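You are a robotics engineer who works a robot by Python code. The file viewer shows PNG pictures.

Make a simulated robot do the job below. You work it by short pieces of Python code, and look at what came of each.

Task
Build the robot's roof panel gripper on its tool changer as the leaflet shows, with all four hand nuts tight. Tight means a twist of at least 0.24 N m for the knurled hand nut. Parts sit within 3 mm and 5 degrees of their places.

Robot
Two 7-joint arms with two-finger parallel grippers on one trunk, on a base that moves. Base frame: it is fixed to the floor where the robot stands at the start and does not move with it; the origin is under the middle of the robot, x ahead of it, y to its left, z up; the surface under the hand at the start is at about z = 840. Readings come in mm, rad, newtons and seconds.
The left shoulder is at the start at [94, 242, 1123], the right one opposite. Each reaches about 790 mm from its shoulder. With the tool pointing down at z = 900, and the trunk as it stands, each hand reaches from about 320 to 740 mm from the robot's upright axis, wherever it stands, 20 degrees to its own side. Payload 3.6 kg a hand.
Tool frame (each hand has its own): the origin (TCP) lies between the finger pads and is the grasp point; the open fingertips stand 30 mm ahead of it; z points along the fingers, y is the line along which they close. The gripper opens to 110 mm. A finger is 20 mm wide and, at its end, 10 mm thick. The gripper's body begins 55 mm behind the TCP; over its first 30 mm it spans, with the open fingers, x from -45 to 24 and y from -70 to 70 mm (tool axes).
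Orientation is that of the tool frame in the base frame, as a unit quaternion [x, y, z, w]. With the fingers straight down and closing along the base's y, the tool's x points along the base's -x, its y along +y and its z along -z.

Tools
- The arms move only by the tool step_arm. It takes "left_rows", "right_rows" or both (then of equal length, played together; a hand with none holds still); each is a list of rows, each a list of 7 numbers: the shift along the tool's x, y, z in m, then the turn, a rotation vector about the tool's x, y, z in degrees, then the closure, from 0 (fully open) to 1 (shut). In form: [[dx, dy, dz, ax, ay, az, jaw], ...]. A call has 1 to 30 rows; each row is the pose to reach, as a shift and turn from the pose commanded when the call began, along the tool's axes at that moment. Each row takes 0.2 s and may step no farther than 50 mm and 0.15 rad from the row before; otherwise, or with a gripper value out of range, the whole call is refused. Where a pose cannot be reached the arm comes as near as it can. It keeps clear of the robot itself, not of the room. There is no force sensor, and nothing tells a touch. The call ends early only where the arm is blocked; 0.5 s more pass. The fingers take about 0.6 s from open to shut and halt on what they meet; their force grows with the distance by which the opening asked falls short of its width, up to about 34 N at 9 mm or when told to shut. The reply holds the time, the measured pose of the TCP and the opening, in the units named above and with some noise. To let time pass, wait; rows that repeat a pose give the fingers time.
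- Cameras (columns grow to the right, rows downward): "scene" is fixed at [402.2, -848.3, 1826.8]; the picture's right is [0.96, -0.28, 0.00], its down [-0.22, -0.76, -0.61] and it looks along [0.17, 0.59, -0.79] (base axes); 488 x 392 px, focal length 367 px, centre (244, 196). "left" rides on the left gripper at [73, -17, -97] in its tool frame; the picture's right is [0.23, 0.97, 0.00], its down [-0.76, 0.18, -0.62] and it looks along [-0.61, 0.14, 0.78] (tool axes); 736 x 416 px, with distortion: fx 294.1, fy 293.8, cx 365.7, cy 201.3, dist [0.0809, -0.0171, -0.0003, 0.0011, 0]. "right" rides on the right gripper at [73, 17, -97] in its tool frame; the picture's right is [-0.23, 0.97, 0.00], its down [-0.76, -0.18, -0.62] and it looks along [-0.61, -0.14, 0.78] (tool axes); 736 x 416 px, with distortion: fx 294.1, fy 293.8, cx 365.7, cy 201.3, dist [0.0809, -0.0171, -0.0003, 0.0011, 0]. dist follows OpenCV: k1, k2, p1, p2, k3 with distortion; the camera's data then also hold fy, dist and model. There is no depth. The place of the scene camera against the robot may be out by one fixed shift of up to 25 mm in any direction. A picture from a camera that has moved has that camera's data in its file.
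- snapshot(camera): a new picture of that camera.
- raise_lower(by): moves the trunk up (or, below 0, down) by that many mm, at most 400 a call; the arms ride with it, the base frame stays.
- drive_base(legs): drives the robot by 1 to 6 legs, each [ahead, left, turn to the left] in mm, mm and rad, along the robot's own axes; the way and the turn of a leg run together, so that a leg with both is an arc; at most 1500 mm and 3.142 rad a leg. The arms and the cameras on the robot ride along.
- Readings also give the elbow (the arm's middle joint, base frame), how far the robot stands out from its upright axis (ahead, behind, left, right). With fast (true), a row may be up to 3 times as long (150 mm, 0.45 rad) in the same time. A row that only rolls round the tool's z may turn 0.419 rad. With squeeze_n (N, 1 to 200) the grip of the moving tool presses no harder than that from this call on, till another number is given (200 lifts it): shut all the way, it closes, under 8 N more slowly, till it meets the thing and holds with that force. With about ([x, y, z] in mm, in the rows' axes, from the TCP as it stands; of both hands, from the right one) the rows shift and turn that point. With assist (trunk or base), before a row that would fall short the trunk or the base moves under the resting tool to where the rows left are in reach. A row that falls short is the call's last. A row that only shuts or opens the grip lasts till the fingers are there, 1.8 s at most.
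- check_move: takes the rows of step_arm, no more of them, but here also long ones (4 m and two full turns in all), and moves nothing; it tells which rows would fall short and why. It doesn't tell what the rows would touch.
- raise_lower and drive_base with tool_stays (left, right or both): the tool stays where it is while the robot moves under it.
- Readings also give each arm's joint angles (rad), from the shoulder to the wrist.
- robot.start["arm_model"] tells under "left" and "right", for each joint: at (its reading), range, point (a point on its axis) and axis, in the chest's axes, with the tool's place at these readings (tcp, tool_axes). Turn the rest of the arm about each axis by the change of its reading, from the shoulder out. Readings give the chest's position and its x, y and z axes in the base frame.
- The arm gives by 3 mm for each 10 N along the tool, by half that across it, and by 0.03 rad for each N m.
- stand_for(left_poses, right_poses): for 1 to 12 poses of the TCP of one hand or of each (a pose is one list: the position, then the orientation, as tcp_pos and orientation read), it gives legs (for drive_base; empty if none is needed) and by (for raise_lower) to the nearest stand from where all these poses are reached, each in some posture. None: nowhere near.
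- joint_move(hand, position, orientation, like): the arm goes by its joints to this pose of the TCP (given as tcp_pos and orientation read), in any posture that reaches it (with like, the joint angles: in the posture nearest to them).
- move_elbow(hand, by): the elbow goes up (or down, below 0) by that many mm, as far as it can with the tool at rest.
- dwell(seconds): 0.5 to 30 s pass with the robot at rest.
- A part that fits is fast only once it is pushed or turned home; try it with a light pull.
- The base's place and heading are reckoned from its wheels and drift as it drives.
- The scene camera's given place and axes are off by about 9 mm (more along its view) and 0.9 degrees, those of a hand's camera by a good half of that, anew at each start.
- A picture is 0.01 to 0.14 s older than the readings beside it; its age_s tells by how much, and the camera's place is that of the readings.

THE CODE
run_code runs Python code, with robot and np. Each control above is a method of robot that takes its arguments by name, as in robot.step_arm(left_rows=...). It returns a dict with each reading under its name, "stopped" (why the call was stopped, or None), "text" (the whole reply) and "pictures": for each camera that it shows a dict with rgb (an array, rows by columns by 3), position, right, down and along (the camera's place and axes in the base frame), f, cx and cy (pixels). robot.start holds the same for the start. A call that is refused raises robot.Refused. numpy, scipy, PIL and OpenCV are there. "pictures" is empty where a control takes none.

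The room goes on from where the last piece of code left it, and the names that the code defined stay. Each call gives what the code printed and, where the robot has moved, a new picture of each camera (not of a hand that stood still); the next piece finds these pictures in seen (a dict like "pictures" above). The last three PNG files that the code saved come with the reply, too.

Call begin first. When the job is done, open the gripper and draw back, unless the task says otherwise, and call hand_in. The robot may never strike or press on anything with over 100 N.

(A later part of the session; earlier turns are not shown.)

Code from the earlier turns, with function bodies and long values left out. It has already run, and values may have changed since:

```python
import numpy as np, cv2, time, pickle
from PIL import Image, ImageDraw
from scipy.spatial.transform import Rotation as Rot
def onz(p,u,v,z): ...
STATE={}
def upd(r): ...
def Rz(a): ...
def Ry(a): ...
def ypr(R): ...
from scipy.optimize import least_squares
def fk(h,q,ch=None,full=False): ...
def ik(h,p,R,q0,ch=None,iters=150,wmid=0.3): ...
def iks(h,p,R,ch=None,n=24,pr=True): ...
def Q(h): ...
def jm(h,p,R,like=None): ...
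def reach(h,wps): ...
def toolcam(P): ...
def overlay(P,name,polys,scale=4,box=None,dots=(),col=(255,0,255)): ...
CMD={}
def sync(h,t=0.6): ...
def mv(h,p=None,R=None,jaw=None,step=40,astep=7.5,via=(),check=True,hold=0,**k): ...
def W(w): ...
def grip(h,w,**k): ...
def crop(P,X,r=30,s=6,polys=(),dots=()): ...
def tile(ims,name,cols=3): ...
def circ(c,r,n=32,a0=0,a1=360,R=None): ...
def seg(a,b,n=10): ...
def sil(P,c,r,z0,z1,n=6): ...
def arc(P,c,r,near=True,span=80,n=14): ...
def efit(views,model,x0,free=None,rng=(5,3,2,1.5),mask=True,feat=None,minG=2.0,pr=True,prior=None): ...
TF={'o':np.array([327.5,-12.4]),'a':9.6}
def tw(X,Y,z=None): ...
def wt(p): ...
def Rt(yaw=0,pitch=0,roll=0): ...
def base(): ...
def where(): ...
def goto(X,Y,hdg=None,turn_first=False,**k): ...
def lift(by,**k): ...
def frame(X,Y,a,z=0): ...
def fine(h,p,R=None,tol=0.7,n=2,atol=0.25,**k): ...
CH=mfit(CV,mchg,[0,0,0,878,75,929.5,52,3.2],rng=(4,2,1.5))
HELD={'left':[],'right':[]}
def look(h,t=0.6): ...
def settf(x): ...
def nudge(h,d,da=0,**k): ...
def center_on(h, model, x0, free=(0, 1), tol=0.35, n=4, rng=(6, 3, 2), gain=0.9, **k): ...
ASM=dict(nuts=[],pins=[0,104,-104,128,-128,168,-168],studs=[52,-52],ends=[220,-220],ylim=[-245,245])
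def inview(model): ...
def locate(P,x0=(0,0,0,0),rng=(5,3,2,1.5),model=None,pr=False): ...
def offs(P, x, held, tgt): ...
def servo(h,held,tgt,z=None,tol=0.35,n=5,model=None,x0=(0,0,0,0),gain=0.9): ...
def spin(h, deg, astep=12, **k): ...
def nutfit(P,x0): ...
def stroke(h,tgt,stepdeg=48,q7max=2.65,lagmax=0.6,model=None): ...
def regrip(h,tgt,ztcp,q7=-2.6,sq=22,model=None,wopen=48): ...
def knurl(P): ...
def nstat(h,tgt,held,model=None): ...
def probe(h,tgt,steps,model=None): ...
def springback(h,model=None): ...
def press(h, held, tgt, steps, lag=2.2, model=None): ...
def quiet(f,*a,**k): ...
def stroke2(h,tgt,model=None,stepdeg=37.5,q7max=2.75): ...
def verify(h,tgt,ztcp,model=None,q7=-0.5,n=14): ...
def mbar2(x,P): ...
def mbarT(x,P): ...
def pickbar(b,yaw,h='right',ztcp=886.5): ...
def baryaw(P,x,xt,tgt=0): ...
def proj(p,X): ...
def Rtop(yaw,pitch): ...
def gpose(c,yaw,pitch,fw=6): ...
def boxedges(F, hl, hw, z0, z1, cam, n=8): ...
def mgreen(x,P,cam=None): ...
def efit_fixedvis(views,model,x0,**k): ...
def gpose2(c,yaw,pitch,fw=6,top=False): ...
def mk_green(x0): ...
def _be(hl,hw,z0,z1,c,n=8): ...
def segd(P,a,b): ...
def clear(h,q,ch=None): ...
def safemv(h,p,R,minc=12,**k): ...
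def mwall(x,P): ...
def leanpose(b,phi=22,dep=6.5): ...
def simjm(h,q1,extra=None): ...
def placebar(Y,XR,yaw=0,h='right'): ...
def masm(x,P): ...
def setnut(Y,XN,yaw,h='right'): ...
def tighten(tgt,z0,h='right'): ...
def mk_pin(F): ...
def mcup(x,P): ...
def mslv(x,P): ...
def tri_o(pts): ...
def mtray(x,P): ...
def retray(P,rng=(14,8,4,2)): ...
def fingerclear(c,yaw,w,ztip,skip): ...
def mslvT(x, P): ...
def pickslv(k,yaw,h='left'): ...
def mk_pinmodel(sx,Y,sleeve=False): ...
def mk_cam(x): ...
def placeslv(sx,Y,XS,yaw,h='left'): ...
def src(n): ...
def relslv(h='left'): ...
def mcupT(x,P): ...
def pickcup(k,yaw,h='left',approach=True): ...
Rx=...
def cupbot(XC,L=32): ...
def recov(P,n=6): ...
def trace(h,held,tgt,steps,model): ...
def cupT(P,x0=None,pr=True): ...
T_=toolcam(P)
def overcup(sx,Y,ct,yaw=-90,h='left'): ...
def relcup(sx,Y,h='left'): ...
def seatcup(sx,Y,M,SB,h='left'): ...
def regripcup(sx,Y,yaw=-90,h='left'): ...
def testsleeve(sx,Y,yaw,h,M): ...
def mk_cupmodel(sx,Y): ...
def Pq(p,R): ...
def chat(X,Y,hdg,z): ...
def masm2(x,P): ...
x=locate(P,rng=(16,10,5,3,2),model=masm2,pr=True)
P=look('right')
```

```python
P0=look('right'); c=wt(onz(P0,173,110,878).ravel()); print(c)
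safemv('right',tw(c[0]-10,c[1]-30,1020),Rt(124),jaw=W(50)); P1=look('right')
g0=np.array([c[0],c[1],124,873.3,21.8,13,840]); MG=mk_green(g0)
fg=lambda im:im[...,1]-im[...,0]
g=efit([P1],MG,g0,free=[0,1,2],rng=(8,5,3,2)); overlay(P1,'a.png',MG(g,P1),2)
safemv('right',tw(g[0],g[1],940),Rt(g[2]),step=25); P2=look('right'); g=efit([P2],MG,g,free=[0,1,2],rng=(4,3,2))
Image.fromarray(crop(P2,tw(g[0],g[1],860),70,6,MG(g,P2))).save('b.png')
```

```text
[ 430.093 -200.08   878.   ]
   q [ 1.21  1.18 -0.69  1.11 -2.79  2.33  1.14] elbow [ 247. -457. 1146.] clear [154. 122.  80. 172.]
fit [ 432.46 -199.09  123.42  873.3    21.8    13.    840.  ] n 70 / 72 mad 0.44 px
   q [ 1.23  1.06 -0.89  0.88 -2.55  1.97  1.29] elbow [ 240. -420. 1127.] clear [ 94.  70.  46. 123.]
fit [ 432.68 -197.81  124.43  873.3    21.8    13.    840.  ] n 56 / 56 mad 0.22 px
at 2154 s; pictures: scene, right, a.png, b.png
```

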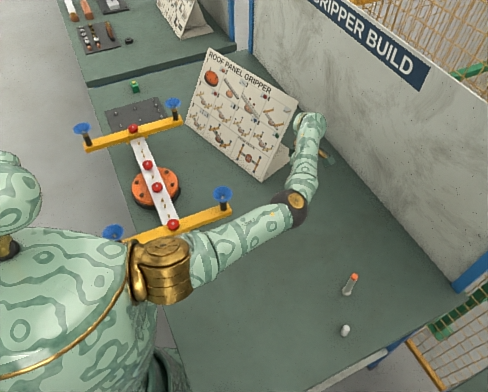

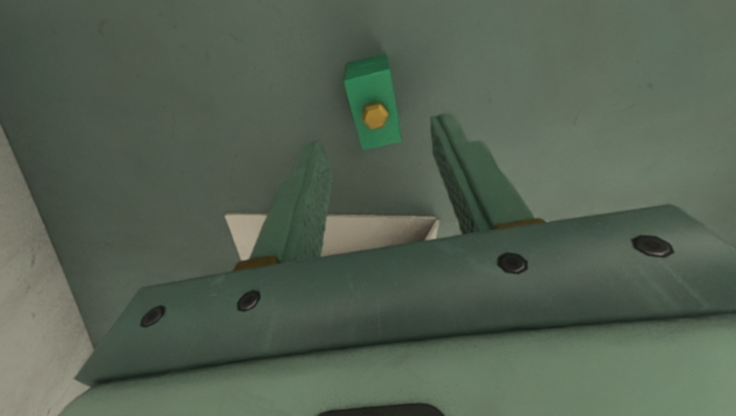

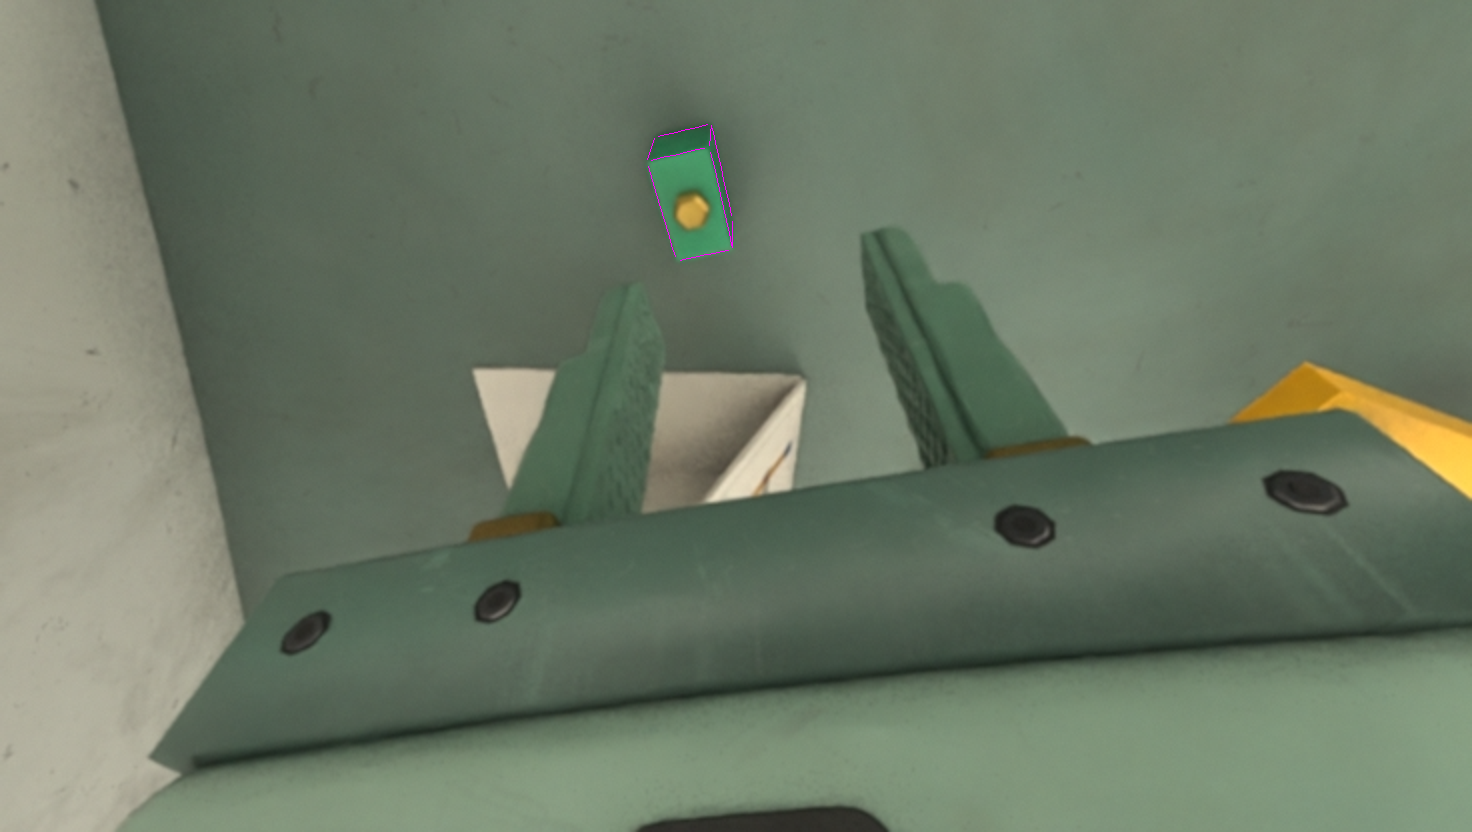

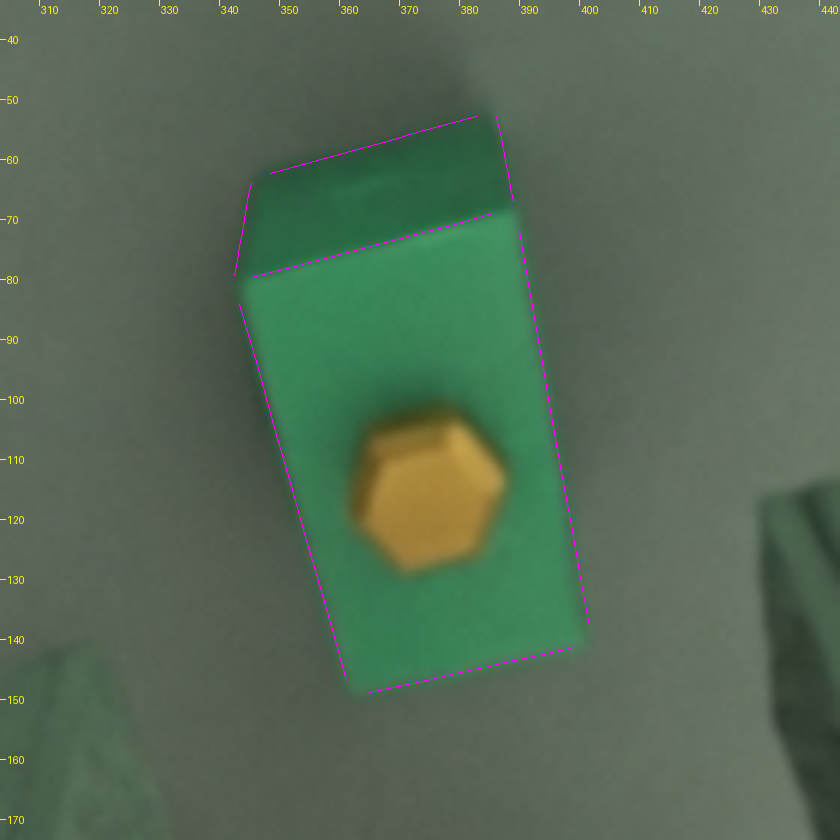

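```python
def mgreenT(x,P):
    R=Ry(x[3])@Rz(x[4])@Rx(x[5]); o=np.array(x[:3]); hl,hw,H=21.8,13,33.3
    E=[seg([s*hl,-hw+2,0],[s*hl,hw-2,0],12) for s in(1,-1)]+[seg([-hl+2,s*hw,0],[hl-2,s*hw,0],14) for s in(1,-1)]
    E+=[seg([hl,-hw+2,H],[hl,hw-2,H],12)]+[seg([hl,s*hw,2],[hl,s*hw,H-2],10) for s in(1,-1)]
    return [o+e@R.T for e in E]
def greenT(P,x0,pr=True,rng=(3,2,1.5)):
    T_=toolcam(P); T_['occ']=[]
    return efit([T_],mgreenT,x0,rng=rng,minG=1.0,prior=lambda x:np.array([x[1]/0.3,(x[2]-x0[2])/0.7,x[3]/1.0,x[4]/0.5,x[5]/0.3])*0.5,pr=pr)
def pickgreen(h,g,yaw):
    MG=mk_green(np.r_[g[:2],g[2],g[3:]])
    P=fine(h,tw(g[0],g[1],912),Rt(yaw),step=12,n=1,tol=1.0); P,g=center_on(h,MG,g,free=(0,1,2),tol=0.9,n=2,rng=(3,2),minG=1.0); CMD[h]=P['tool']
    yaw=yaw+(g[2]-yaw+90)%180-90
    mv(h,tw(g[0],g[1],877),Rt(yaw),step=8)
    P,g=center_on(h,MG,g,free=(0,1,2),tol=0.6,n=3,rng=(3,2),minG=1.0)
    print('w',grip(h,0,squeeze_n=200)); P=look(h); z=P['tool'][0][2]-873.3; print('z',z,'ypr',ypr(P['tool'][1])); xt=greenT(P,[0,0,z,0,0,0])
    nudge(h,[0,0,50],step=12); P=look(h); xt=greenT(P,xt); T_=toolcam(P); overlay(T_,'a.png',mgreenT(xt,T_),5,(280,60,460,240))
    HELD[h]=[np.array([[xt[0]+a*23,b*14,xt[2]+c] for a in(1,-1) for b in(1,-1) for c in(-2,34)])]
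    return xt
GT=pickgreen('right',g,g[2])
```

```text
off [1.66 0.48] part [ 431.9 -198.1  124.4] tcp z 911.5
  off [-1.5  -1.38] part [ 432.6 -198.4  124.3] tcp z 911.0
  off [ 0.37 -0.88] part [ 431.9 -197.9  124.8] tcp z 910.6
  off [-0.16 -2.79] part [ 432.6 -198.2  124.2] tcp z 877.2
  off [-2.6   0.59] part [ 432.9 -199.2  124.3] tcp z 877.1
  off [ 1.16 -0.33] part [ 433.  -199.2  124.5] tcp z 877.3
  off [ 0.16 -0.76] part [ 433.5 -199.   124.4] tcp z 876.9
w 25.8
z 4.2607444923355615 ypr [132.027   0.042  -0.247]
fit [-1.65  0.05  4.55 -0.23  0.31 -0.1 ] n 51 / 84 mad 0.28 px
fit [-1.5  -0.11  4.08 -0.54  0.12 -0.07] n 50 / 84 mad 0.33 px
at 2168 s; pictures: scene, right, a.png
```

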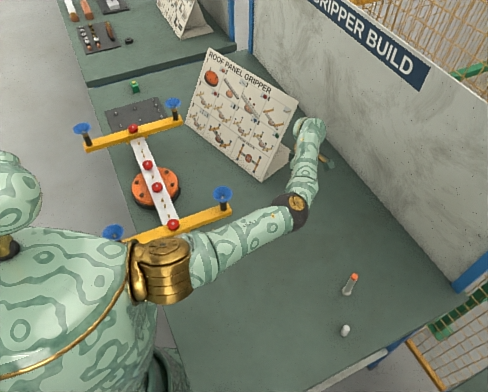

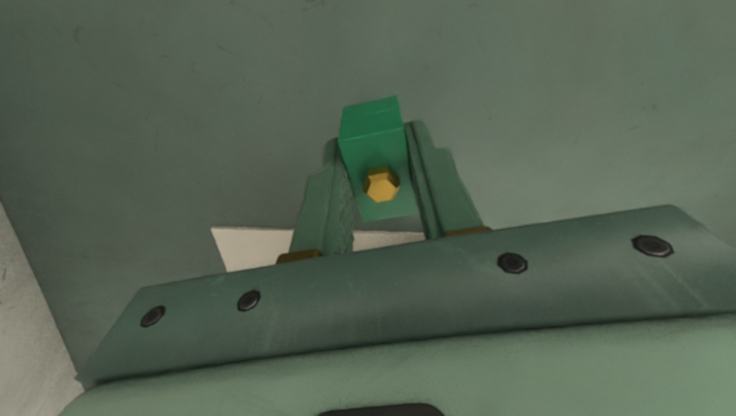

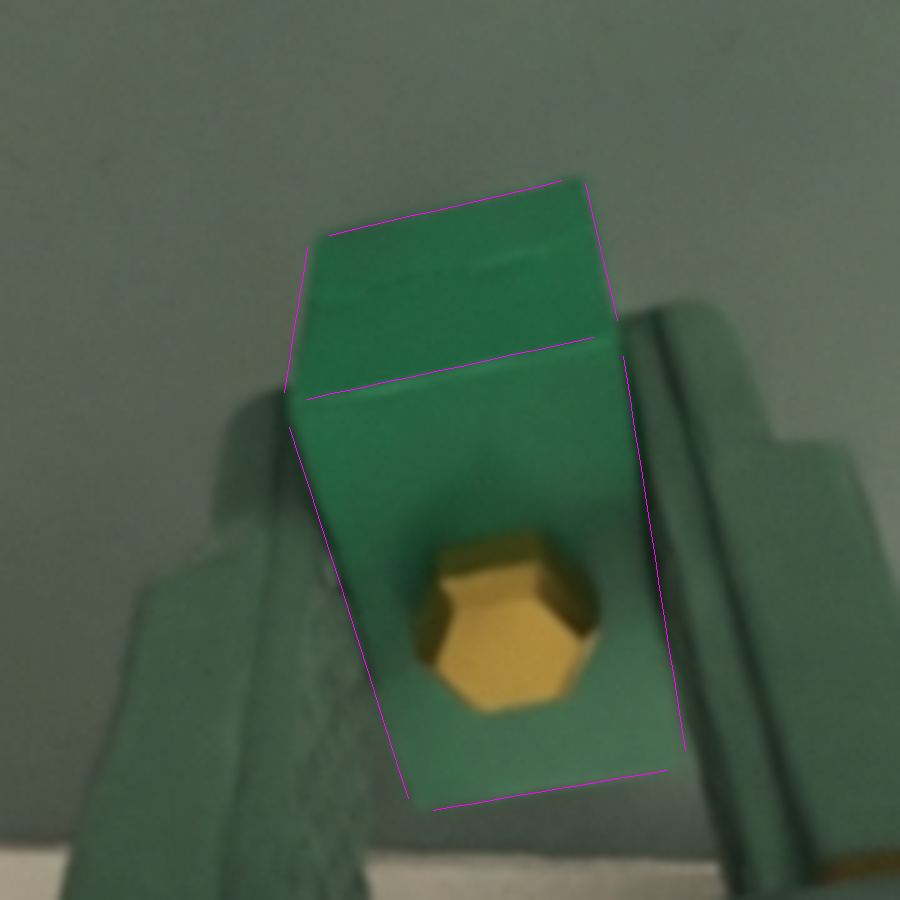

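```python
sync('right'); safemv('right',tw(410,-240,1010),Rt(124),step=25); mv('right',tw(300,-330,1090),Rt(140)); lift(70); 
for yaw in(90,270):
    q=Q('right')
    for a in np.linspace(0.25,1,4): q,e,el=ik('right',tw(0,-116,950)*a+CMD['right'][0]*(1-a),Rt(140+(yaw-140)*a),q,wmid=0.1)
    print(yaw,q.round(2),round(e),wt(el).round())
where()
```

```text
q [ 1.26  1.28 -0.92  1.2  -2.52  2.15  1.31] elbow [ 251. -480. 1160.] clear [159. 129.  88. 179.]
90 [ 0.94  0.62 -1.04  1.85 -2.86  2.2   3.  ] 16 [ 157. -356. 1099.]
270 [ 1.54  0.69 -1.83  1.85 -2.2   1.52  0.4 ] 0 [ 187. -319. 1228.]
base T [-310.4 -464.2] hdg 69.7 chest z 1266.3
  left T [-480.9  -50.9 1197.1] ypr [-20.6  -0.    0. ] w 110.0 q [ 1.89  1.24 -1.37  2.26  2.78 -2.34  0.35] elbow T [-749. -118. 1298.]
  right T [ 297.6 -328.9 1158.1] ypr [139.9  -0.4   0. ] w 25.8 q [ 0.59  1.79 -0.39  1.84 -2.02  2.    1.44] elbow T [ 221. -608. 1326.]
at 2173 s; pictures: scene, right, left
```

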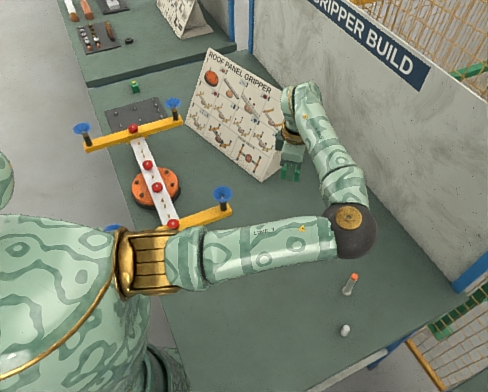

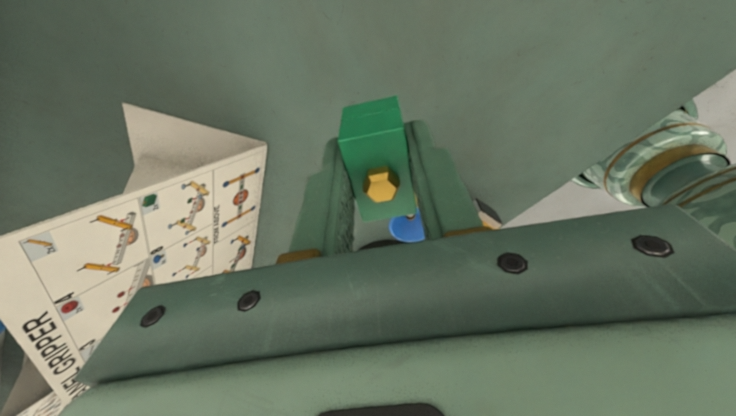

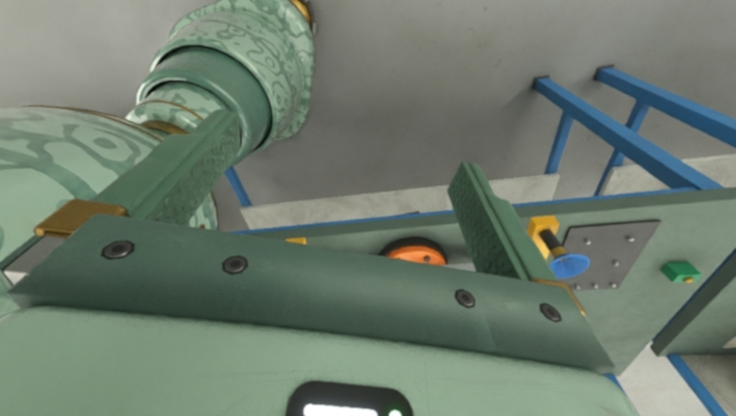

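```python
mv('right',tw(130,-200,1130),Rt(205)); mv('right',tw(0,-105,1090),Rt(270)); mv('right',tw(0,-100,1020),Rt(270),step=25)
P=look('right'); x=locate(P,rng=(10,6,3,2),model=masm2,pr=True); overlay(P,'a.png',masm2(x,P),2); GT2=greenT(P,GT); where()
```

```text
fit [-0.67  0.54 -0.02  0.14] n 96 / 742 mad 0.22 px
fit [-2.55 -0.09  5.08  1.07  0.29 -0.07] n 49 / 84 mad 0.13 px
base T [-310.4 -464.2] hdg 69.7 chest z 1264.1
  left T [-480.7  -50.8 1197.8] ypr [-20.6  -0.    0. ] w 110.0 q [ 1.9   1.24 -1.37  2.25  2.79 -2.35  0.36] elbow T [-749. -121. 1300.]
  right T [   0.9 -101.3 1020.6] ypr [-90.2  -0.   -0.3] w 25.8 q [-1.14  2.56  0.95  1.86 -1.74  1.29  0.44] elbow T [ 167. -304. 1339.]
at 2180 s; pictures: scene, right, a.png
```

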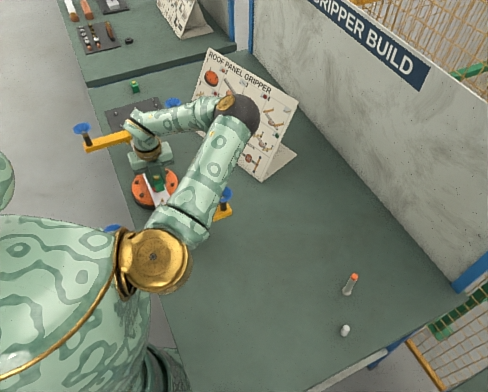

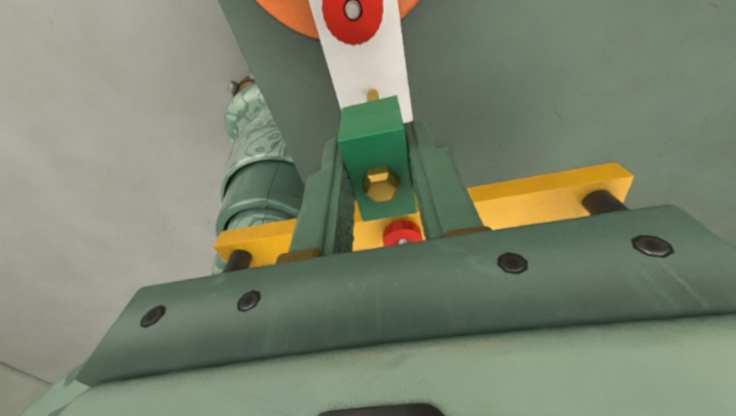

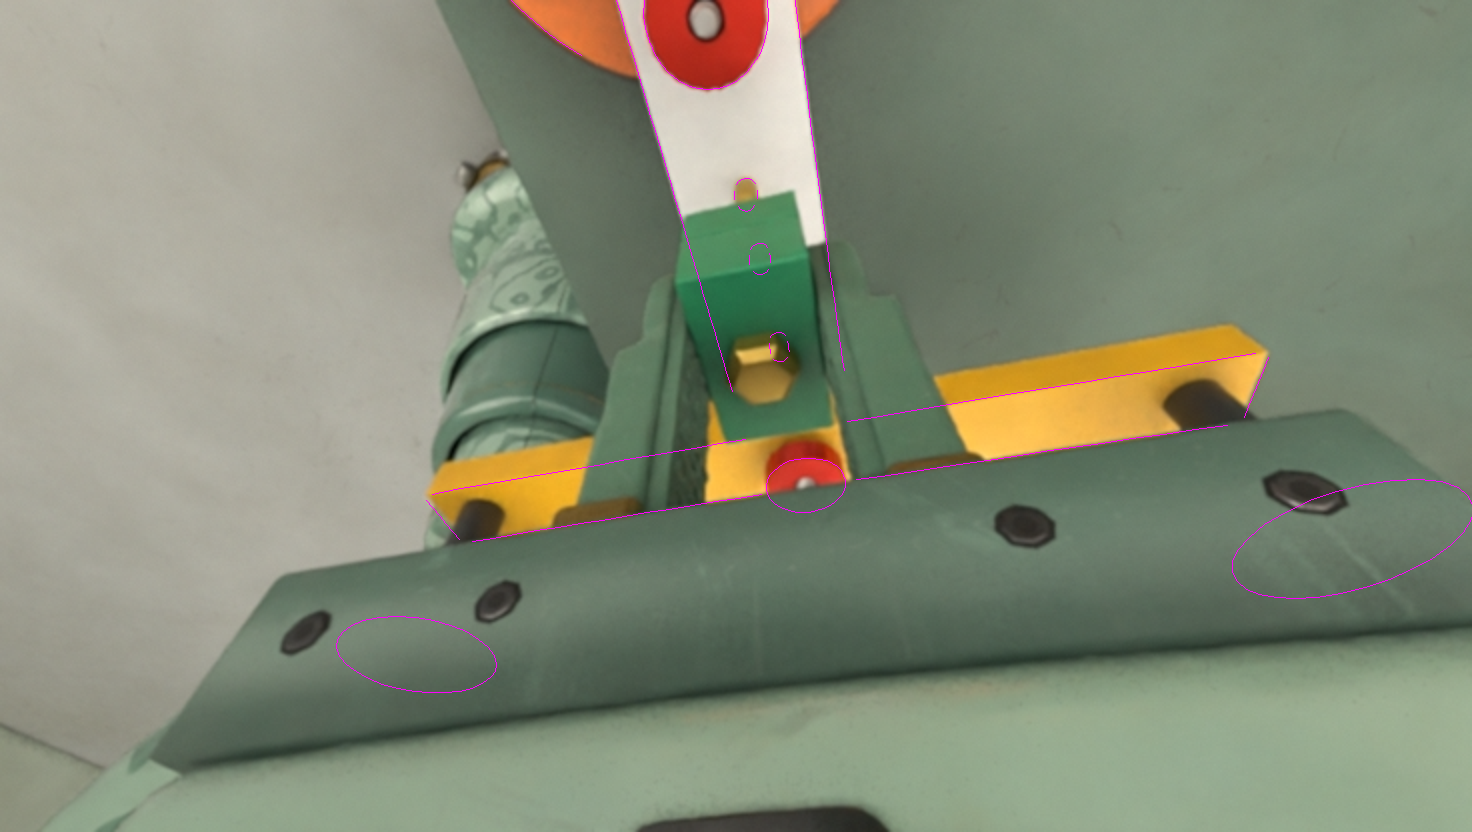

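```python
settf(x); sync('right'); mv('right',tw(0,-105,1110),Rt(270),step=25); mv('right',tw(130,-230,1160),Rt(250)); mv('right',tw(230,-350,1170),Rt(230)); where()
p,R=CMD['right']; sols=iks('right',p,R)
qn,e,el=ik('right',p,R,[1.6,1.6,-1.4,2.0,-2.2,2.1,0.0]); print(qn.round(2),e,wt(el)); simjm('right',qn)
```

```text
TF {'o': array([331.692, -24.719]), 'a': np.float64(6.974595332266329)}
base T [-309.5 -464.7] hdg 69.7 chest z 1261.3
  left T [-480.8  -53.2 1196.1] ypr [-20.5  -0.    0. ] w 110.0 q [ 1.91  1.24 -1.37  2.25  2.8  -2.35  0.37] elbow T [-744. -119. 1298.]
  right T [ 229.  -350.8 1170.2] ypr [-130.    -0.3    0. ] w 25.8 q [-0.4   1.39  0.97  2.12 -2.73  2.83 -0.46] elbow T [ 227. -607. 1221.]
   [ 0.61  2.03 -0.47  2.11 -1.72  1.75  0.11] margin 0.40 elbow [ 595. -633. 1383.]
   [-0.74  1.42  1.26  2.11 -2.52  2.63 -0.3 ] margin 0.24 elbow [ 629. -606. 1240.]
   [ 1.95 -0.28  1.48  2.11 -1.28 -1.92  2.26] margin 0.13 elbow [ 337. -228. 1350.]
   [ 2.07 -0.28  1.58  2.11  0.64  1.75 -2.  ] margin 0.12 elbow [ 334. -240. 1382.]
   [-0.75  1.42  1.27  2.11  2.79 -2.62 -1.27] margin 0.07 elbow [ 629. -607. 1241.]
[ 0.65  2.01 -0.48  2.11 -1.75  1.79  0.1 ] 0.00014741762220865298 [ 191.05  -636.412 1374.354]
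[[ 228. -351. 1171. 1141.  134.  328. -266.    0.]
 [ 223. -336. 1172. 1139.  123.  317. -245.    2.]
 [ 218. -325. 1173. 1138.  114.  306. -228.    4.]
 [ 215. -317. 1173. 1138.  107.  298. -216.    5.]
 [ 213. -312. 1174. 1137.  103.  293. -209.    6.]
 [ 213. -311. 1174. 1137.  101.  292. -207.    7.]
 [ 214. -314. 1174. 1136.  103.  293. -209.    7.]
 [ 217. -319. 1174. 1137.  107.  299. -216.    6.]
 [ 221. -327. 1173. 1137.  114.  307. -227.    5.]
 [ 225. -338. 1172. 1138.  124.  318. -244.    3.]
 [ 230. -350. 1170. 1140.  137.  330. -265.    0.]]
at 2184 s; pictures: scene, right
```

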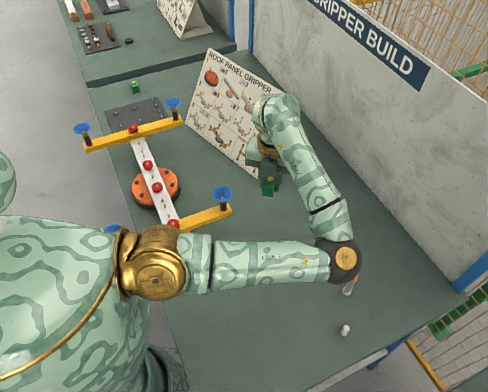

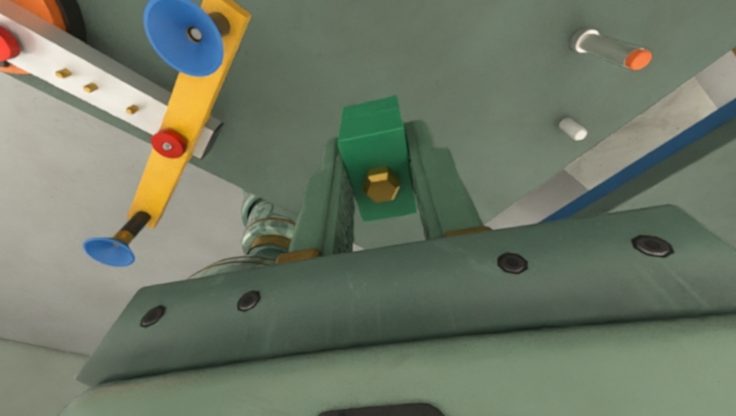

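```python
def ikfix(h,p,R,q0,j,v):
    idx=[i for i in range(7) if i!=j]
    def f(y):
        q=np.insert(y,j,v); pp,RR=fk(h,q); return np.r_[(pp-p)/300,Rot.from_matrix(R@RR.T).as_rotvec()]
    s=least_squares(f,np.array(q0,float)[idx]); q=np.insert(s.x,j,v); return q,abs(s.fun).max()*300
q=qn
for v in np.linspace(0.7,1.6,6): q,e=ikfix('right',p,R,q,0,v)
print(q.round(2),e,wt(fk('right',q,full=True)[2][3])); simjm('right',q); qn=q
q0=Q('right'); print([wt(fk('right',q0+(qn-q0)*a,full=True)[2][3]).round() for a in np.linspace(0,1,5)])
```

```text
[ 1.6   1.73 -1.17  2.11 -2.26  2.37 -0.12] 9.588607725497943e-07 [ 220.136 -625.696 1272.464]
[[ 228. -351. 1171. 1141.  134.  328. -266.    0.]
 [ 221. -337. 1172. 1142.  125.  318. -249.    1.]
 [ 217. -326. 1175. 1143.  118.  310. -236.    2.]
 [ 214. -320. 1179. 1145.  111.  304. -227.    3.]
 [ 214. -317. 1182. 1148.  107.  302. -222.    4.]
 [ 216. -318. 1185. 1149.  106.  302. -222.    5.]
 [ 219. -321. 1187. 1150.  108.  305. -226.    5.]
 [ 222. -328. 1186. 1150.  112.  311. -233.    5.]
 [ 226. -335. 1184. 1149.  119.  318. -243.    4.]
 [ 229. -343. 1178. 1145.  127.  324. -254.    3.]
 [ 230. -350. 1170. 1140.  137.  330. -265.    0.]]
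[array([ 226., -606., 1224.]), array([ 236., -580., 1242.]), array([ 237., -579., 1268.]), array([ 230., -598., 1282.]), array([ 220., -626., 1272.])]
at 2184 s; pictures: none, as the robot has not moved
```

```python
jm('right',p,R,like=qn); sync('right'); where()
mv('right',tw(130,-200,1130),Rt(250)); mv('right',tw(0,-105,1090),Rt(270)); mv('right',tw(0,-100,1020),Rt(270),step=25)
P=look('right'); x=locate(P,rng=(6,3,2),model=masm2,pr=True); GT2=greenT(P,GT); T_=toolcam(P); overlay(T_,'a.png',mgreenT(GT,T_),5,(280,60,460,240)); overlay(T_,'b.png',mgreenT(GT2,T_),5,(280,60,460,240)); where()
```

```text
Traceback (most recent call last):
  File "code186", line 1, in <module>
    jm('right',p,R,like=qn); sync('right'); where()
    ~~^^^^^^^^^^^^^^^^^^^^^
  File "code13", line 4, in jm
    r=upd(robot.joint_move(hand=h,position=[float(x) for x in p],orientation=quat(R),**k)); return r
          ~~~~~~~~~~~~~~~~^^^^^^^^^^^^^^^^^^^^^^^^^^^^^^^^^^^^^^^^^^^^^^^^^^^^^^^^^^^^^^^
Refused: it found no way there; nothing moved
at 2184 s; pictures: scene
```

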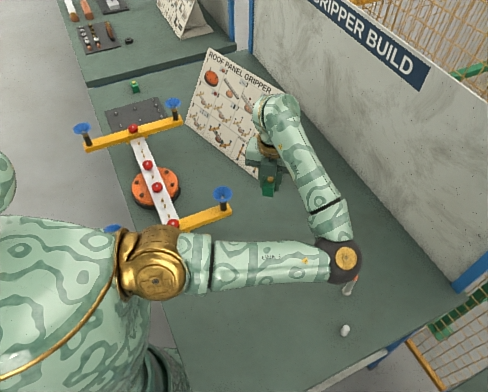

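```python
for p_,y_ in[((240,-340,1110),235),((230,-300,1095),240),((200,-260,1090),245),((150,-210,1090),255)]:
    mv('right',tw(*p_),Rt(y_),step=25); print(Q('right').round(2),wt(STATE['right_elbow']).round())
```

```text
[-0.53  1.36  0.9   2.12 -2.5   2.41 -0.26] [ 224. -613. 1214.]
[-0.45  1.51  0.66  2.07 -2.28  2.11 -0.08] [ 235. -591. 1246.]
[-0.53  1.74  0.61  2.08 -2.03  1.8   0.12] [ 239. -546. 1297.]
[-0.7   2.    0.71  2.06 -1.83  1.58  0.21] [ 232. -480. 1348.]
at 2188 s; pictures: scene, right
```

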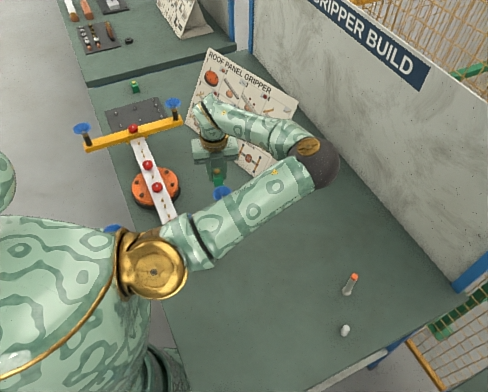

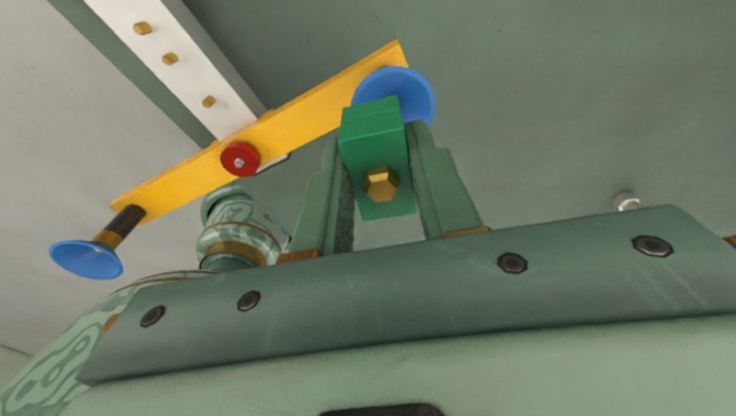

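```python
mv('right',tw(230,-300,1090),Rt(240),step=25); print(Q('right').round(2),wt(STATE['right_elbow']).round())
upd(robot.move_elbow(hand='right',by=-70.)); sync('right'); print(Q('right').round(2),wt(STATE['right_elbow']).round())
for p_,y_ in[((215,-280,1090),242),((200,-260,1090),245),((175,-235,1090),250)]:
    mv('right',tw(*p_),Rt(y_),step=25); print(Q('right').round(2),wt(STATE['right_elbow']).round())
```

```text
[-0.34  1.51  0.52  2.07 -2.27  2.06 -0.05] [ 234. -586. 1248.]
[ 0.14  1.29  0.2   2.07 -2.69  2.49 -0.35] [ 229. -571. 1181.]
[ 0.35  1.29 -0.01  2.08 -2.67  2.49 -0.31] [ 233. -555. 1186.]
[ 0.58  1.27 -0.26  2.08 -2.64  2.46 -0.26] [ 237. -534. 1184.]
[ 0.84  1.21 -0.54  2.07 -2.65  2.46 -0.25] [ 239. -501. 1189.]
at 2194 s; pictures: scene, right
```

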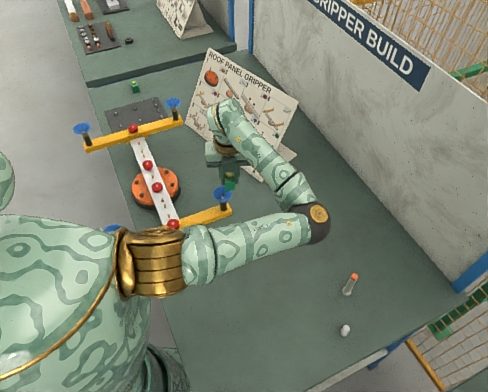

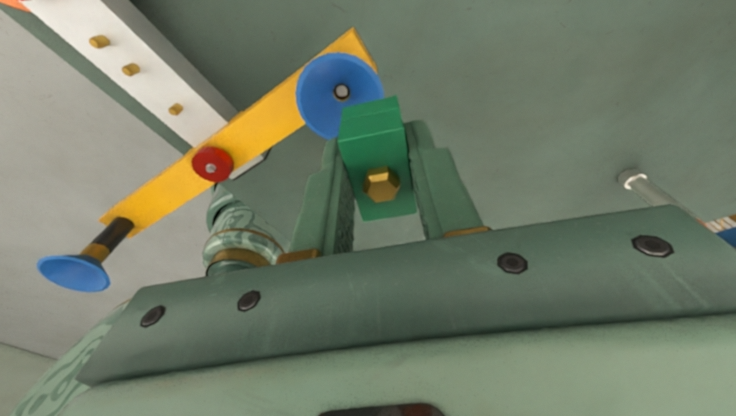

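```python
mv('right',tw(80,-160,1090),Rt(260),step=30); mv('right',tw(0,-105,1080),Rt(270),step=30); print(Q('right').round(2),wt(STATE['right_elbow']).round())
upd(robot.move_elbow(hand='right',by=80.)); sync('right')
mv('right',tw(0,-100,1020),Rt(270),step=25)
P=look('right'); x=locate(P,rng=(6,3,2),model=masm2,pr=True); GT2=greenT(P,GT); T_=toolcam(P)
tile([overlay(T_,None,mgreenT(G_,T_),4,(300,70,450,240)) for G_ in(GT,GT2)],'a.png'); where()
```

```text
[ 1.44  0.68 -1.27  1.89 -2.47  2.23  0.03] [ 184. -318. 1216.]
fit [ 0.59  0.91 -0.04  0.25] n 89 / 742 mad 0.31 px
fit [-2.47  0.01  4.76  0.99  0.02 -0.08] n 49 / 84 mad 0.16 px
base T [-309.5 -464.8] hdg 69.7 chest z 1265.8
  left T [-479.6  -53.1 1198.1] ypr [-20.5  -0.    0. ] w 110.0 q [ 1.92  1.24 -1.39  2.26  2.78 -2.33  0.35] elbow T [-746. -123. 1299.]
  right T [  -1.7  -99.5 1020.1] ypr [-89.9  -0.4  -0.2] w 25.8 q [ 1.66  0.69 -1.74  1.86 -2.13  1.68  0.31] elbow T [ 188. -316. 1260.]
at 2200 s; pictures: scene, right, a.png
```

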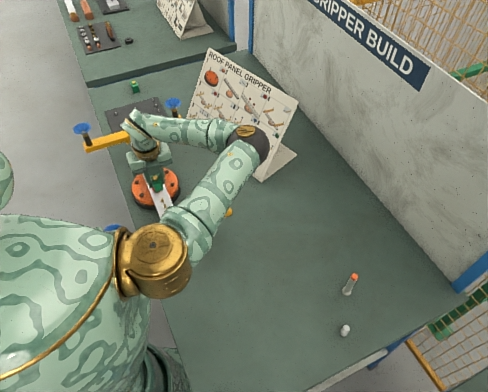

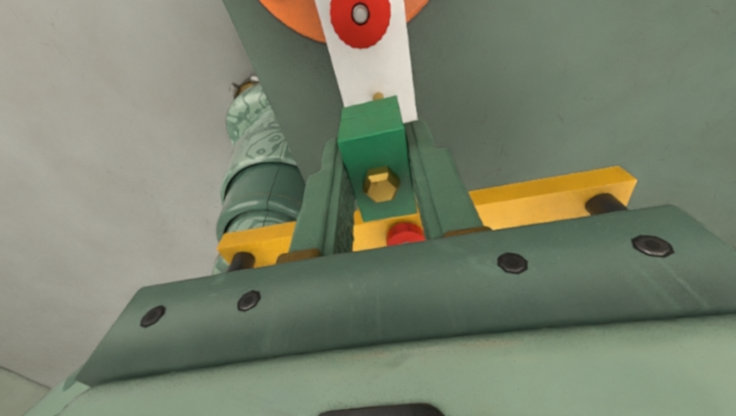

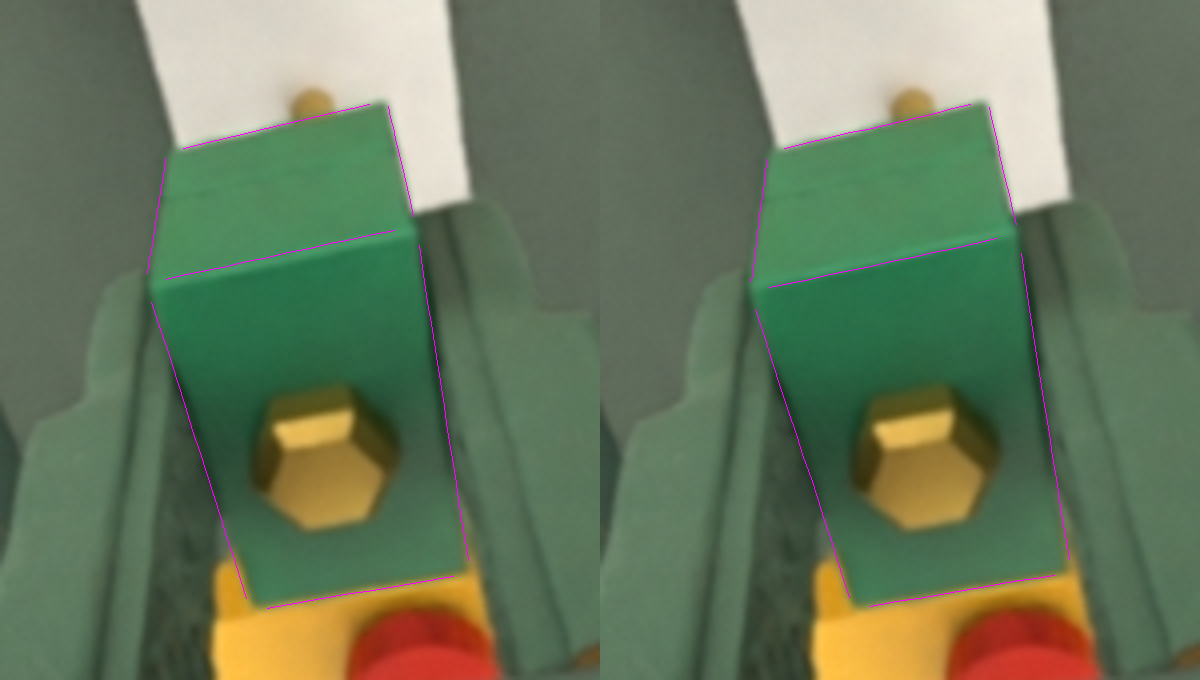

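```python
settf(x); CMD['right']=P['tool']; SB=np.array([-1.85,0,37.6]); TG=(0,-116)
fine('right',tw(0,-116+1.85,927.5+SB[2]),Rt(270),step=15,n=1,tol=1.5)
P,x,d=servo('right',SB,TG,z=925.5,tol=0.4,model=masm2); locate(P,model=masm2,pr=True); overlay(P,'a.png',masm2(x,P),2); print(ypr(P['tool'][1])-[TF['a']+x[2],0,0]); where()
```

```text
TF {'o': array([332.17 , -23.745]), 'a': np.float64(6.932137129306803)}
  off [ -0.07  -0.85 926.95] asm [-1.15  0.02  0.14 -0.23]
  off [  1.03  -0.6  926.09] asm [ 0.45 -0.42  0.25 -0.52]
  off [ -0.1    0.67 926.53] asm [ 0.43 -0.48  0.21 -0.17]
  off [ -0.17   0.96 925.86] asm [ 0.04 -0.35  0.16  0.49]
  off [ -0.31  -0.97 925.52] asm [ 0.65 -0.55  0.15  1.29]
  off [ -0.43  -1.02 925.65] asm [ 0.53 -0.53  0.22  1.17]
fit [ 0.53 -0.53  0.22  1.17] n 37 / 742 mad 0.17 px
[-90.301   0.257   0.143]
base T [-309.8 -466. ] hdg 69.8 chest z 1265.8
  left T [-480.1  -54.4 1198.1] ypr [-20.5  -0.    0. ] w 110.0 q [ 1.92  1.24 -1.39  2.26  2.78 -2.33  0.35] elbow T [-746. -125. 1299.]
  right T [  -0.2 -116.1  963.5] ypr [-90.    0.2   0.2] w 25.8 q [ 1.54  0.7  -1.78  1.86 -2.21  1.58  0.38] elbow T [ 190. -323. 1231.]
at 2208 s; pictures: scene, right, a.png
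```

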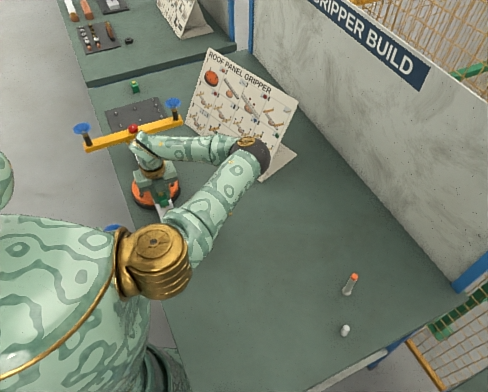

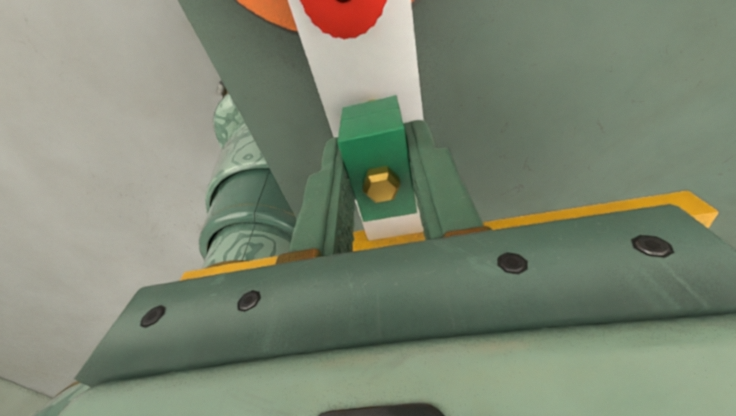

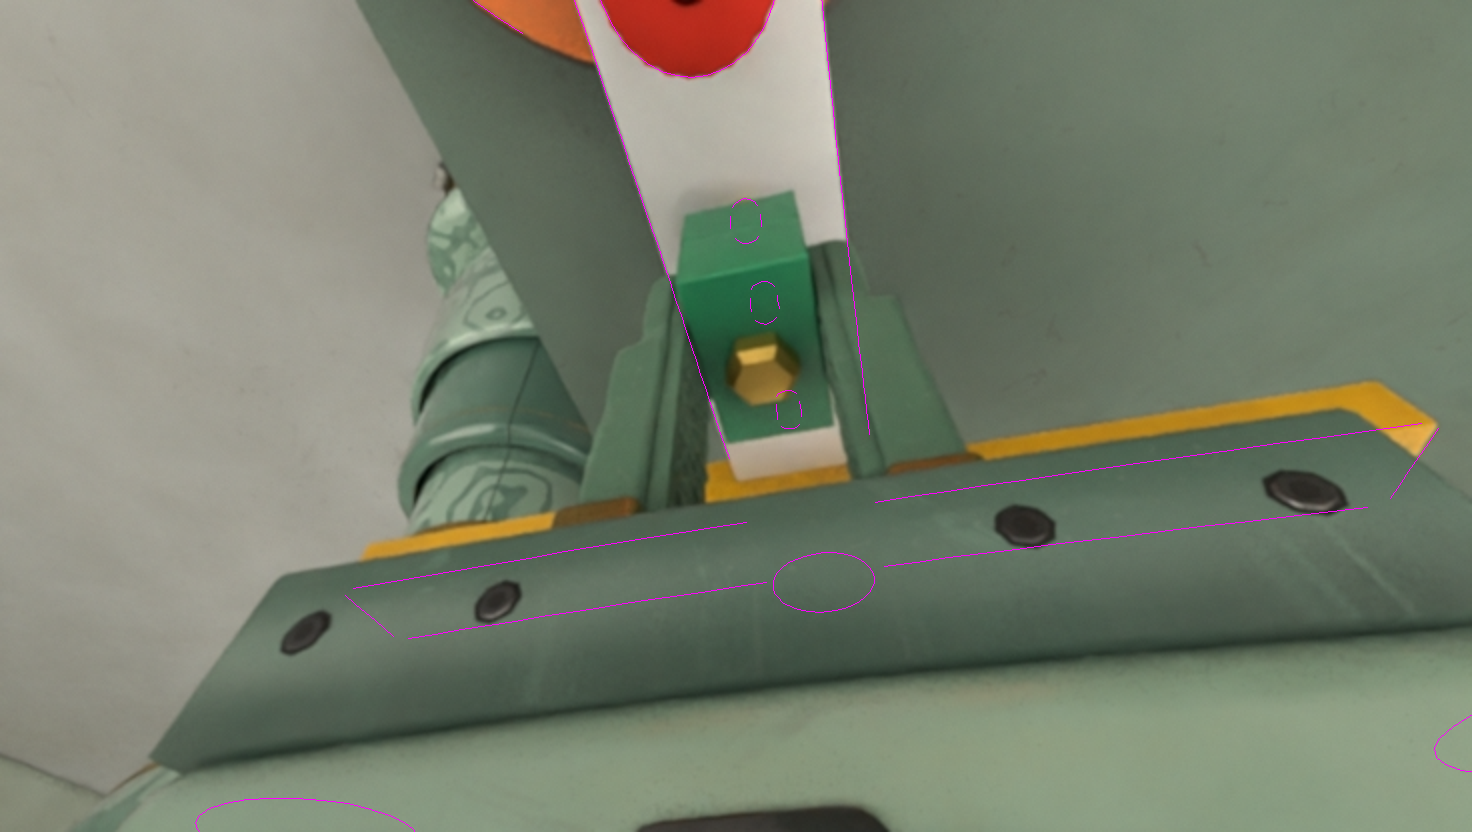

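```python
def mk_local(Yc,span=110):
    def m(x,P):
        F=frame(x[0],x[1],x[2],x[3])
        o=[F(seg([s*25,max(-198,Yc-span),910],[s*25,min(198,Yc+span),910],110)) for s in(1,-1)]
        for y,z in ASM['nuts']:
            if abs(y-Yc)<140: o+=[F(circ([0,y,z],16.8,72))]
        o+=[F(circ([0,0,CH[3]],CH[4],30,a,a+100)) for a in(-50,130)]
        for y in ASM['pins']:
            if 20<abs(y-Yc)<120: c=F([0,y,0]); o+=sil(P,c,3.85,c[2]+912,c[2]+919.5,4)+[arc(P,F([0,y,921.2]),3.2,False,60,7),arc(P,F([0,y,910]),3.85,True,60,7)]
        return o
    return m
ML=mk_local(-116)
P,x,d=servo('right',SB,TG,z=925.5,tol=0.45,model=ML,n=6,gain=0.7); locate(P,model=ML,pr=True)
P,d,L=press('right',SB,TG,[2,2,2,2,2,2,2,1.5,1.5,1.5,1.5,1.5],lag=3.0,model=ML); overlay(P,'a.png',[],3,(230,0,530,260))
```

```text
off [ -0.41  -0.97 925.63] asm [ 0.55 -0.58  0.2   1.19]
  off [ -0.03  -0.12 925.28] asm [-0.07 -0.48  0.2   0.44]
fit [-0.07 -0.48  0.2   0.44] n 100 / 468 mad 0.12 px
  at [ -0.02   0.18 922.57] behind -0.7 tilt [-0.28 -0.16 -0.09] asm [ 0.3 -0.3  0.2  0.1]
  at [  0.06   0.64 921.89] behind 1.3 tilt [-0.21 -0.13 -0.07] asm [ 0.6 -0.6  0.3 -0.7]
  at [  0.11   0.31 919.75] behind 1.2 tilt [-0.41 -0.13 -0.16] asm [-0.2 -0.6  0.1 -0.2]
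  at [  0.14   0.29 917.94] behind 1.4 tilt [-0.31 -0.09 -0.11] asm [-0.4 -0.6  0.2 -0.1]
  at [  0.14   0.31 915.56] behind -0.2 tilt [-0.36 -0.17 -0.11] asm [-0.1 -0.1  0.1  0.2]
  at [  0.13   0.29 914.07] behind 0.5 tilt [-0.36 -0.15 -0.14] asm [ 0.7 -0.5  0.1 -0.4]
  at [  0.14   0.28 912.05] behind 0.5 tilt [-0.55 -0.07 -0.07] asm [ 0.3 -1.3  0.2  0.2]
  at [ -0.06  -0.05 910.46] behind 0.4 tilt [-0.2   0.07 -0.03] asm [-0.6 -0.3  0.2 -0.3]
  at [ -0.06  -0.04 910.47] behind 1.5 tilt [-0.21  0.07 -0.03] asm [-0.6 -0.3  0.2 -0.3]
  at [ -0.06  -0.04 910.46] behind 3.0 tilt [-0.19  0.06 -0.03] asm [-0.6 -0.3  0.3 -0.3]
  at [ -0.07  -0.05 910.43] behind 4.5 tilt [-0.17  0.03 -0.03] asm [-0.6 -0.3  0.3 -0.3]
at 2220 s; pictures: scene, right, a.png
```

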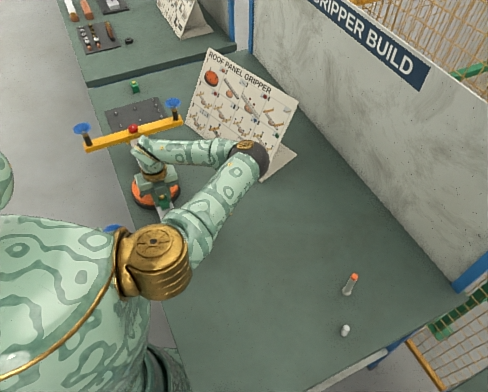

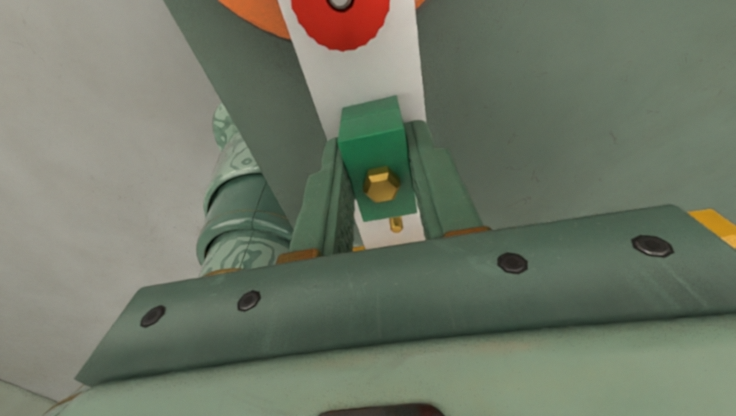

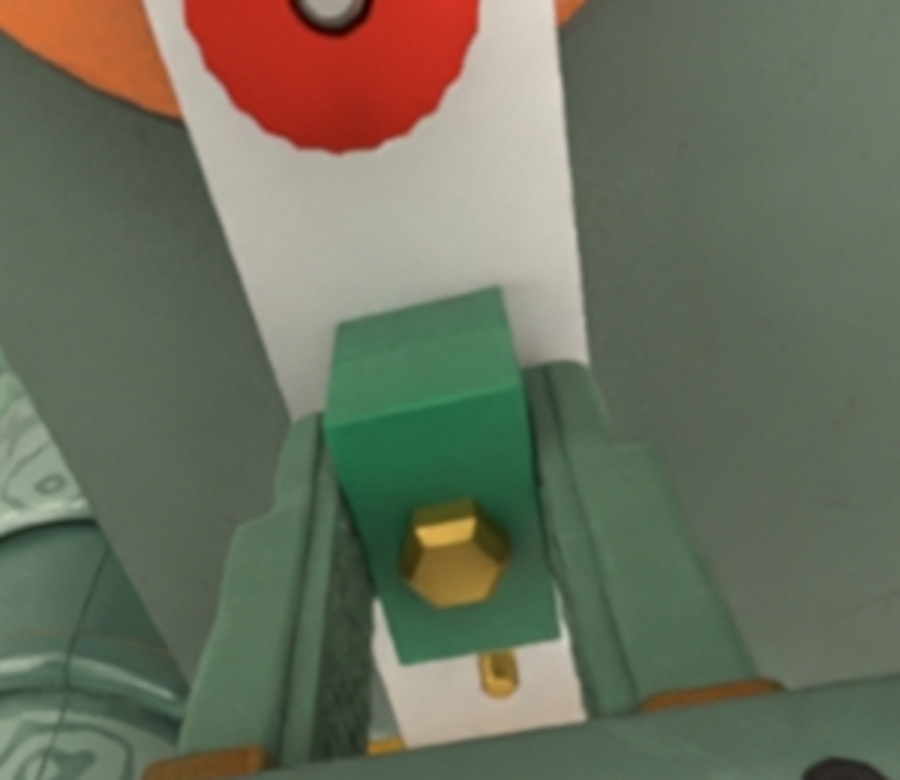

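```python
P=trace('right',SB,TG,[5.0,1.0,1.0,-2.0],ML)
```

```text
step 5.0 at [ -0.06  -0.04 910.45] cmd z 910.0 w 25.8
  step 1.0 at [ -0.05  -0.03 910.46] cmd z 911.0 w 25.8
  step 1.0 at [ -0.04  -0.02 910.48] cmd z 912.0 w 25.8
  step -2.0 at [ -0.05  -0.02 910.47] cmd z 910.0 w 25.8
at 2224 s; pictures: scene
```

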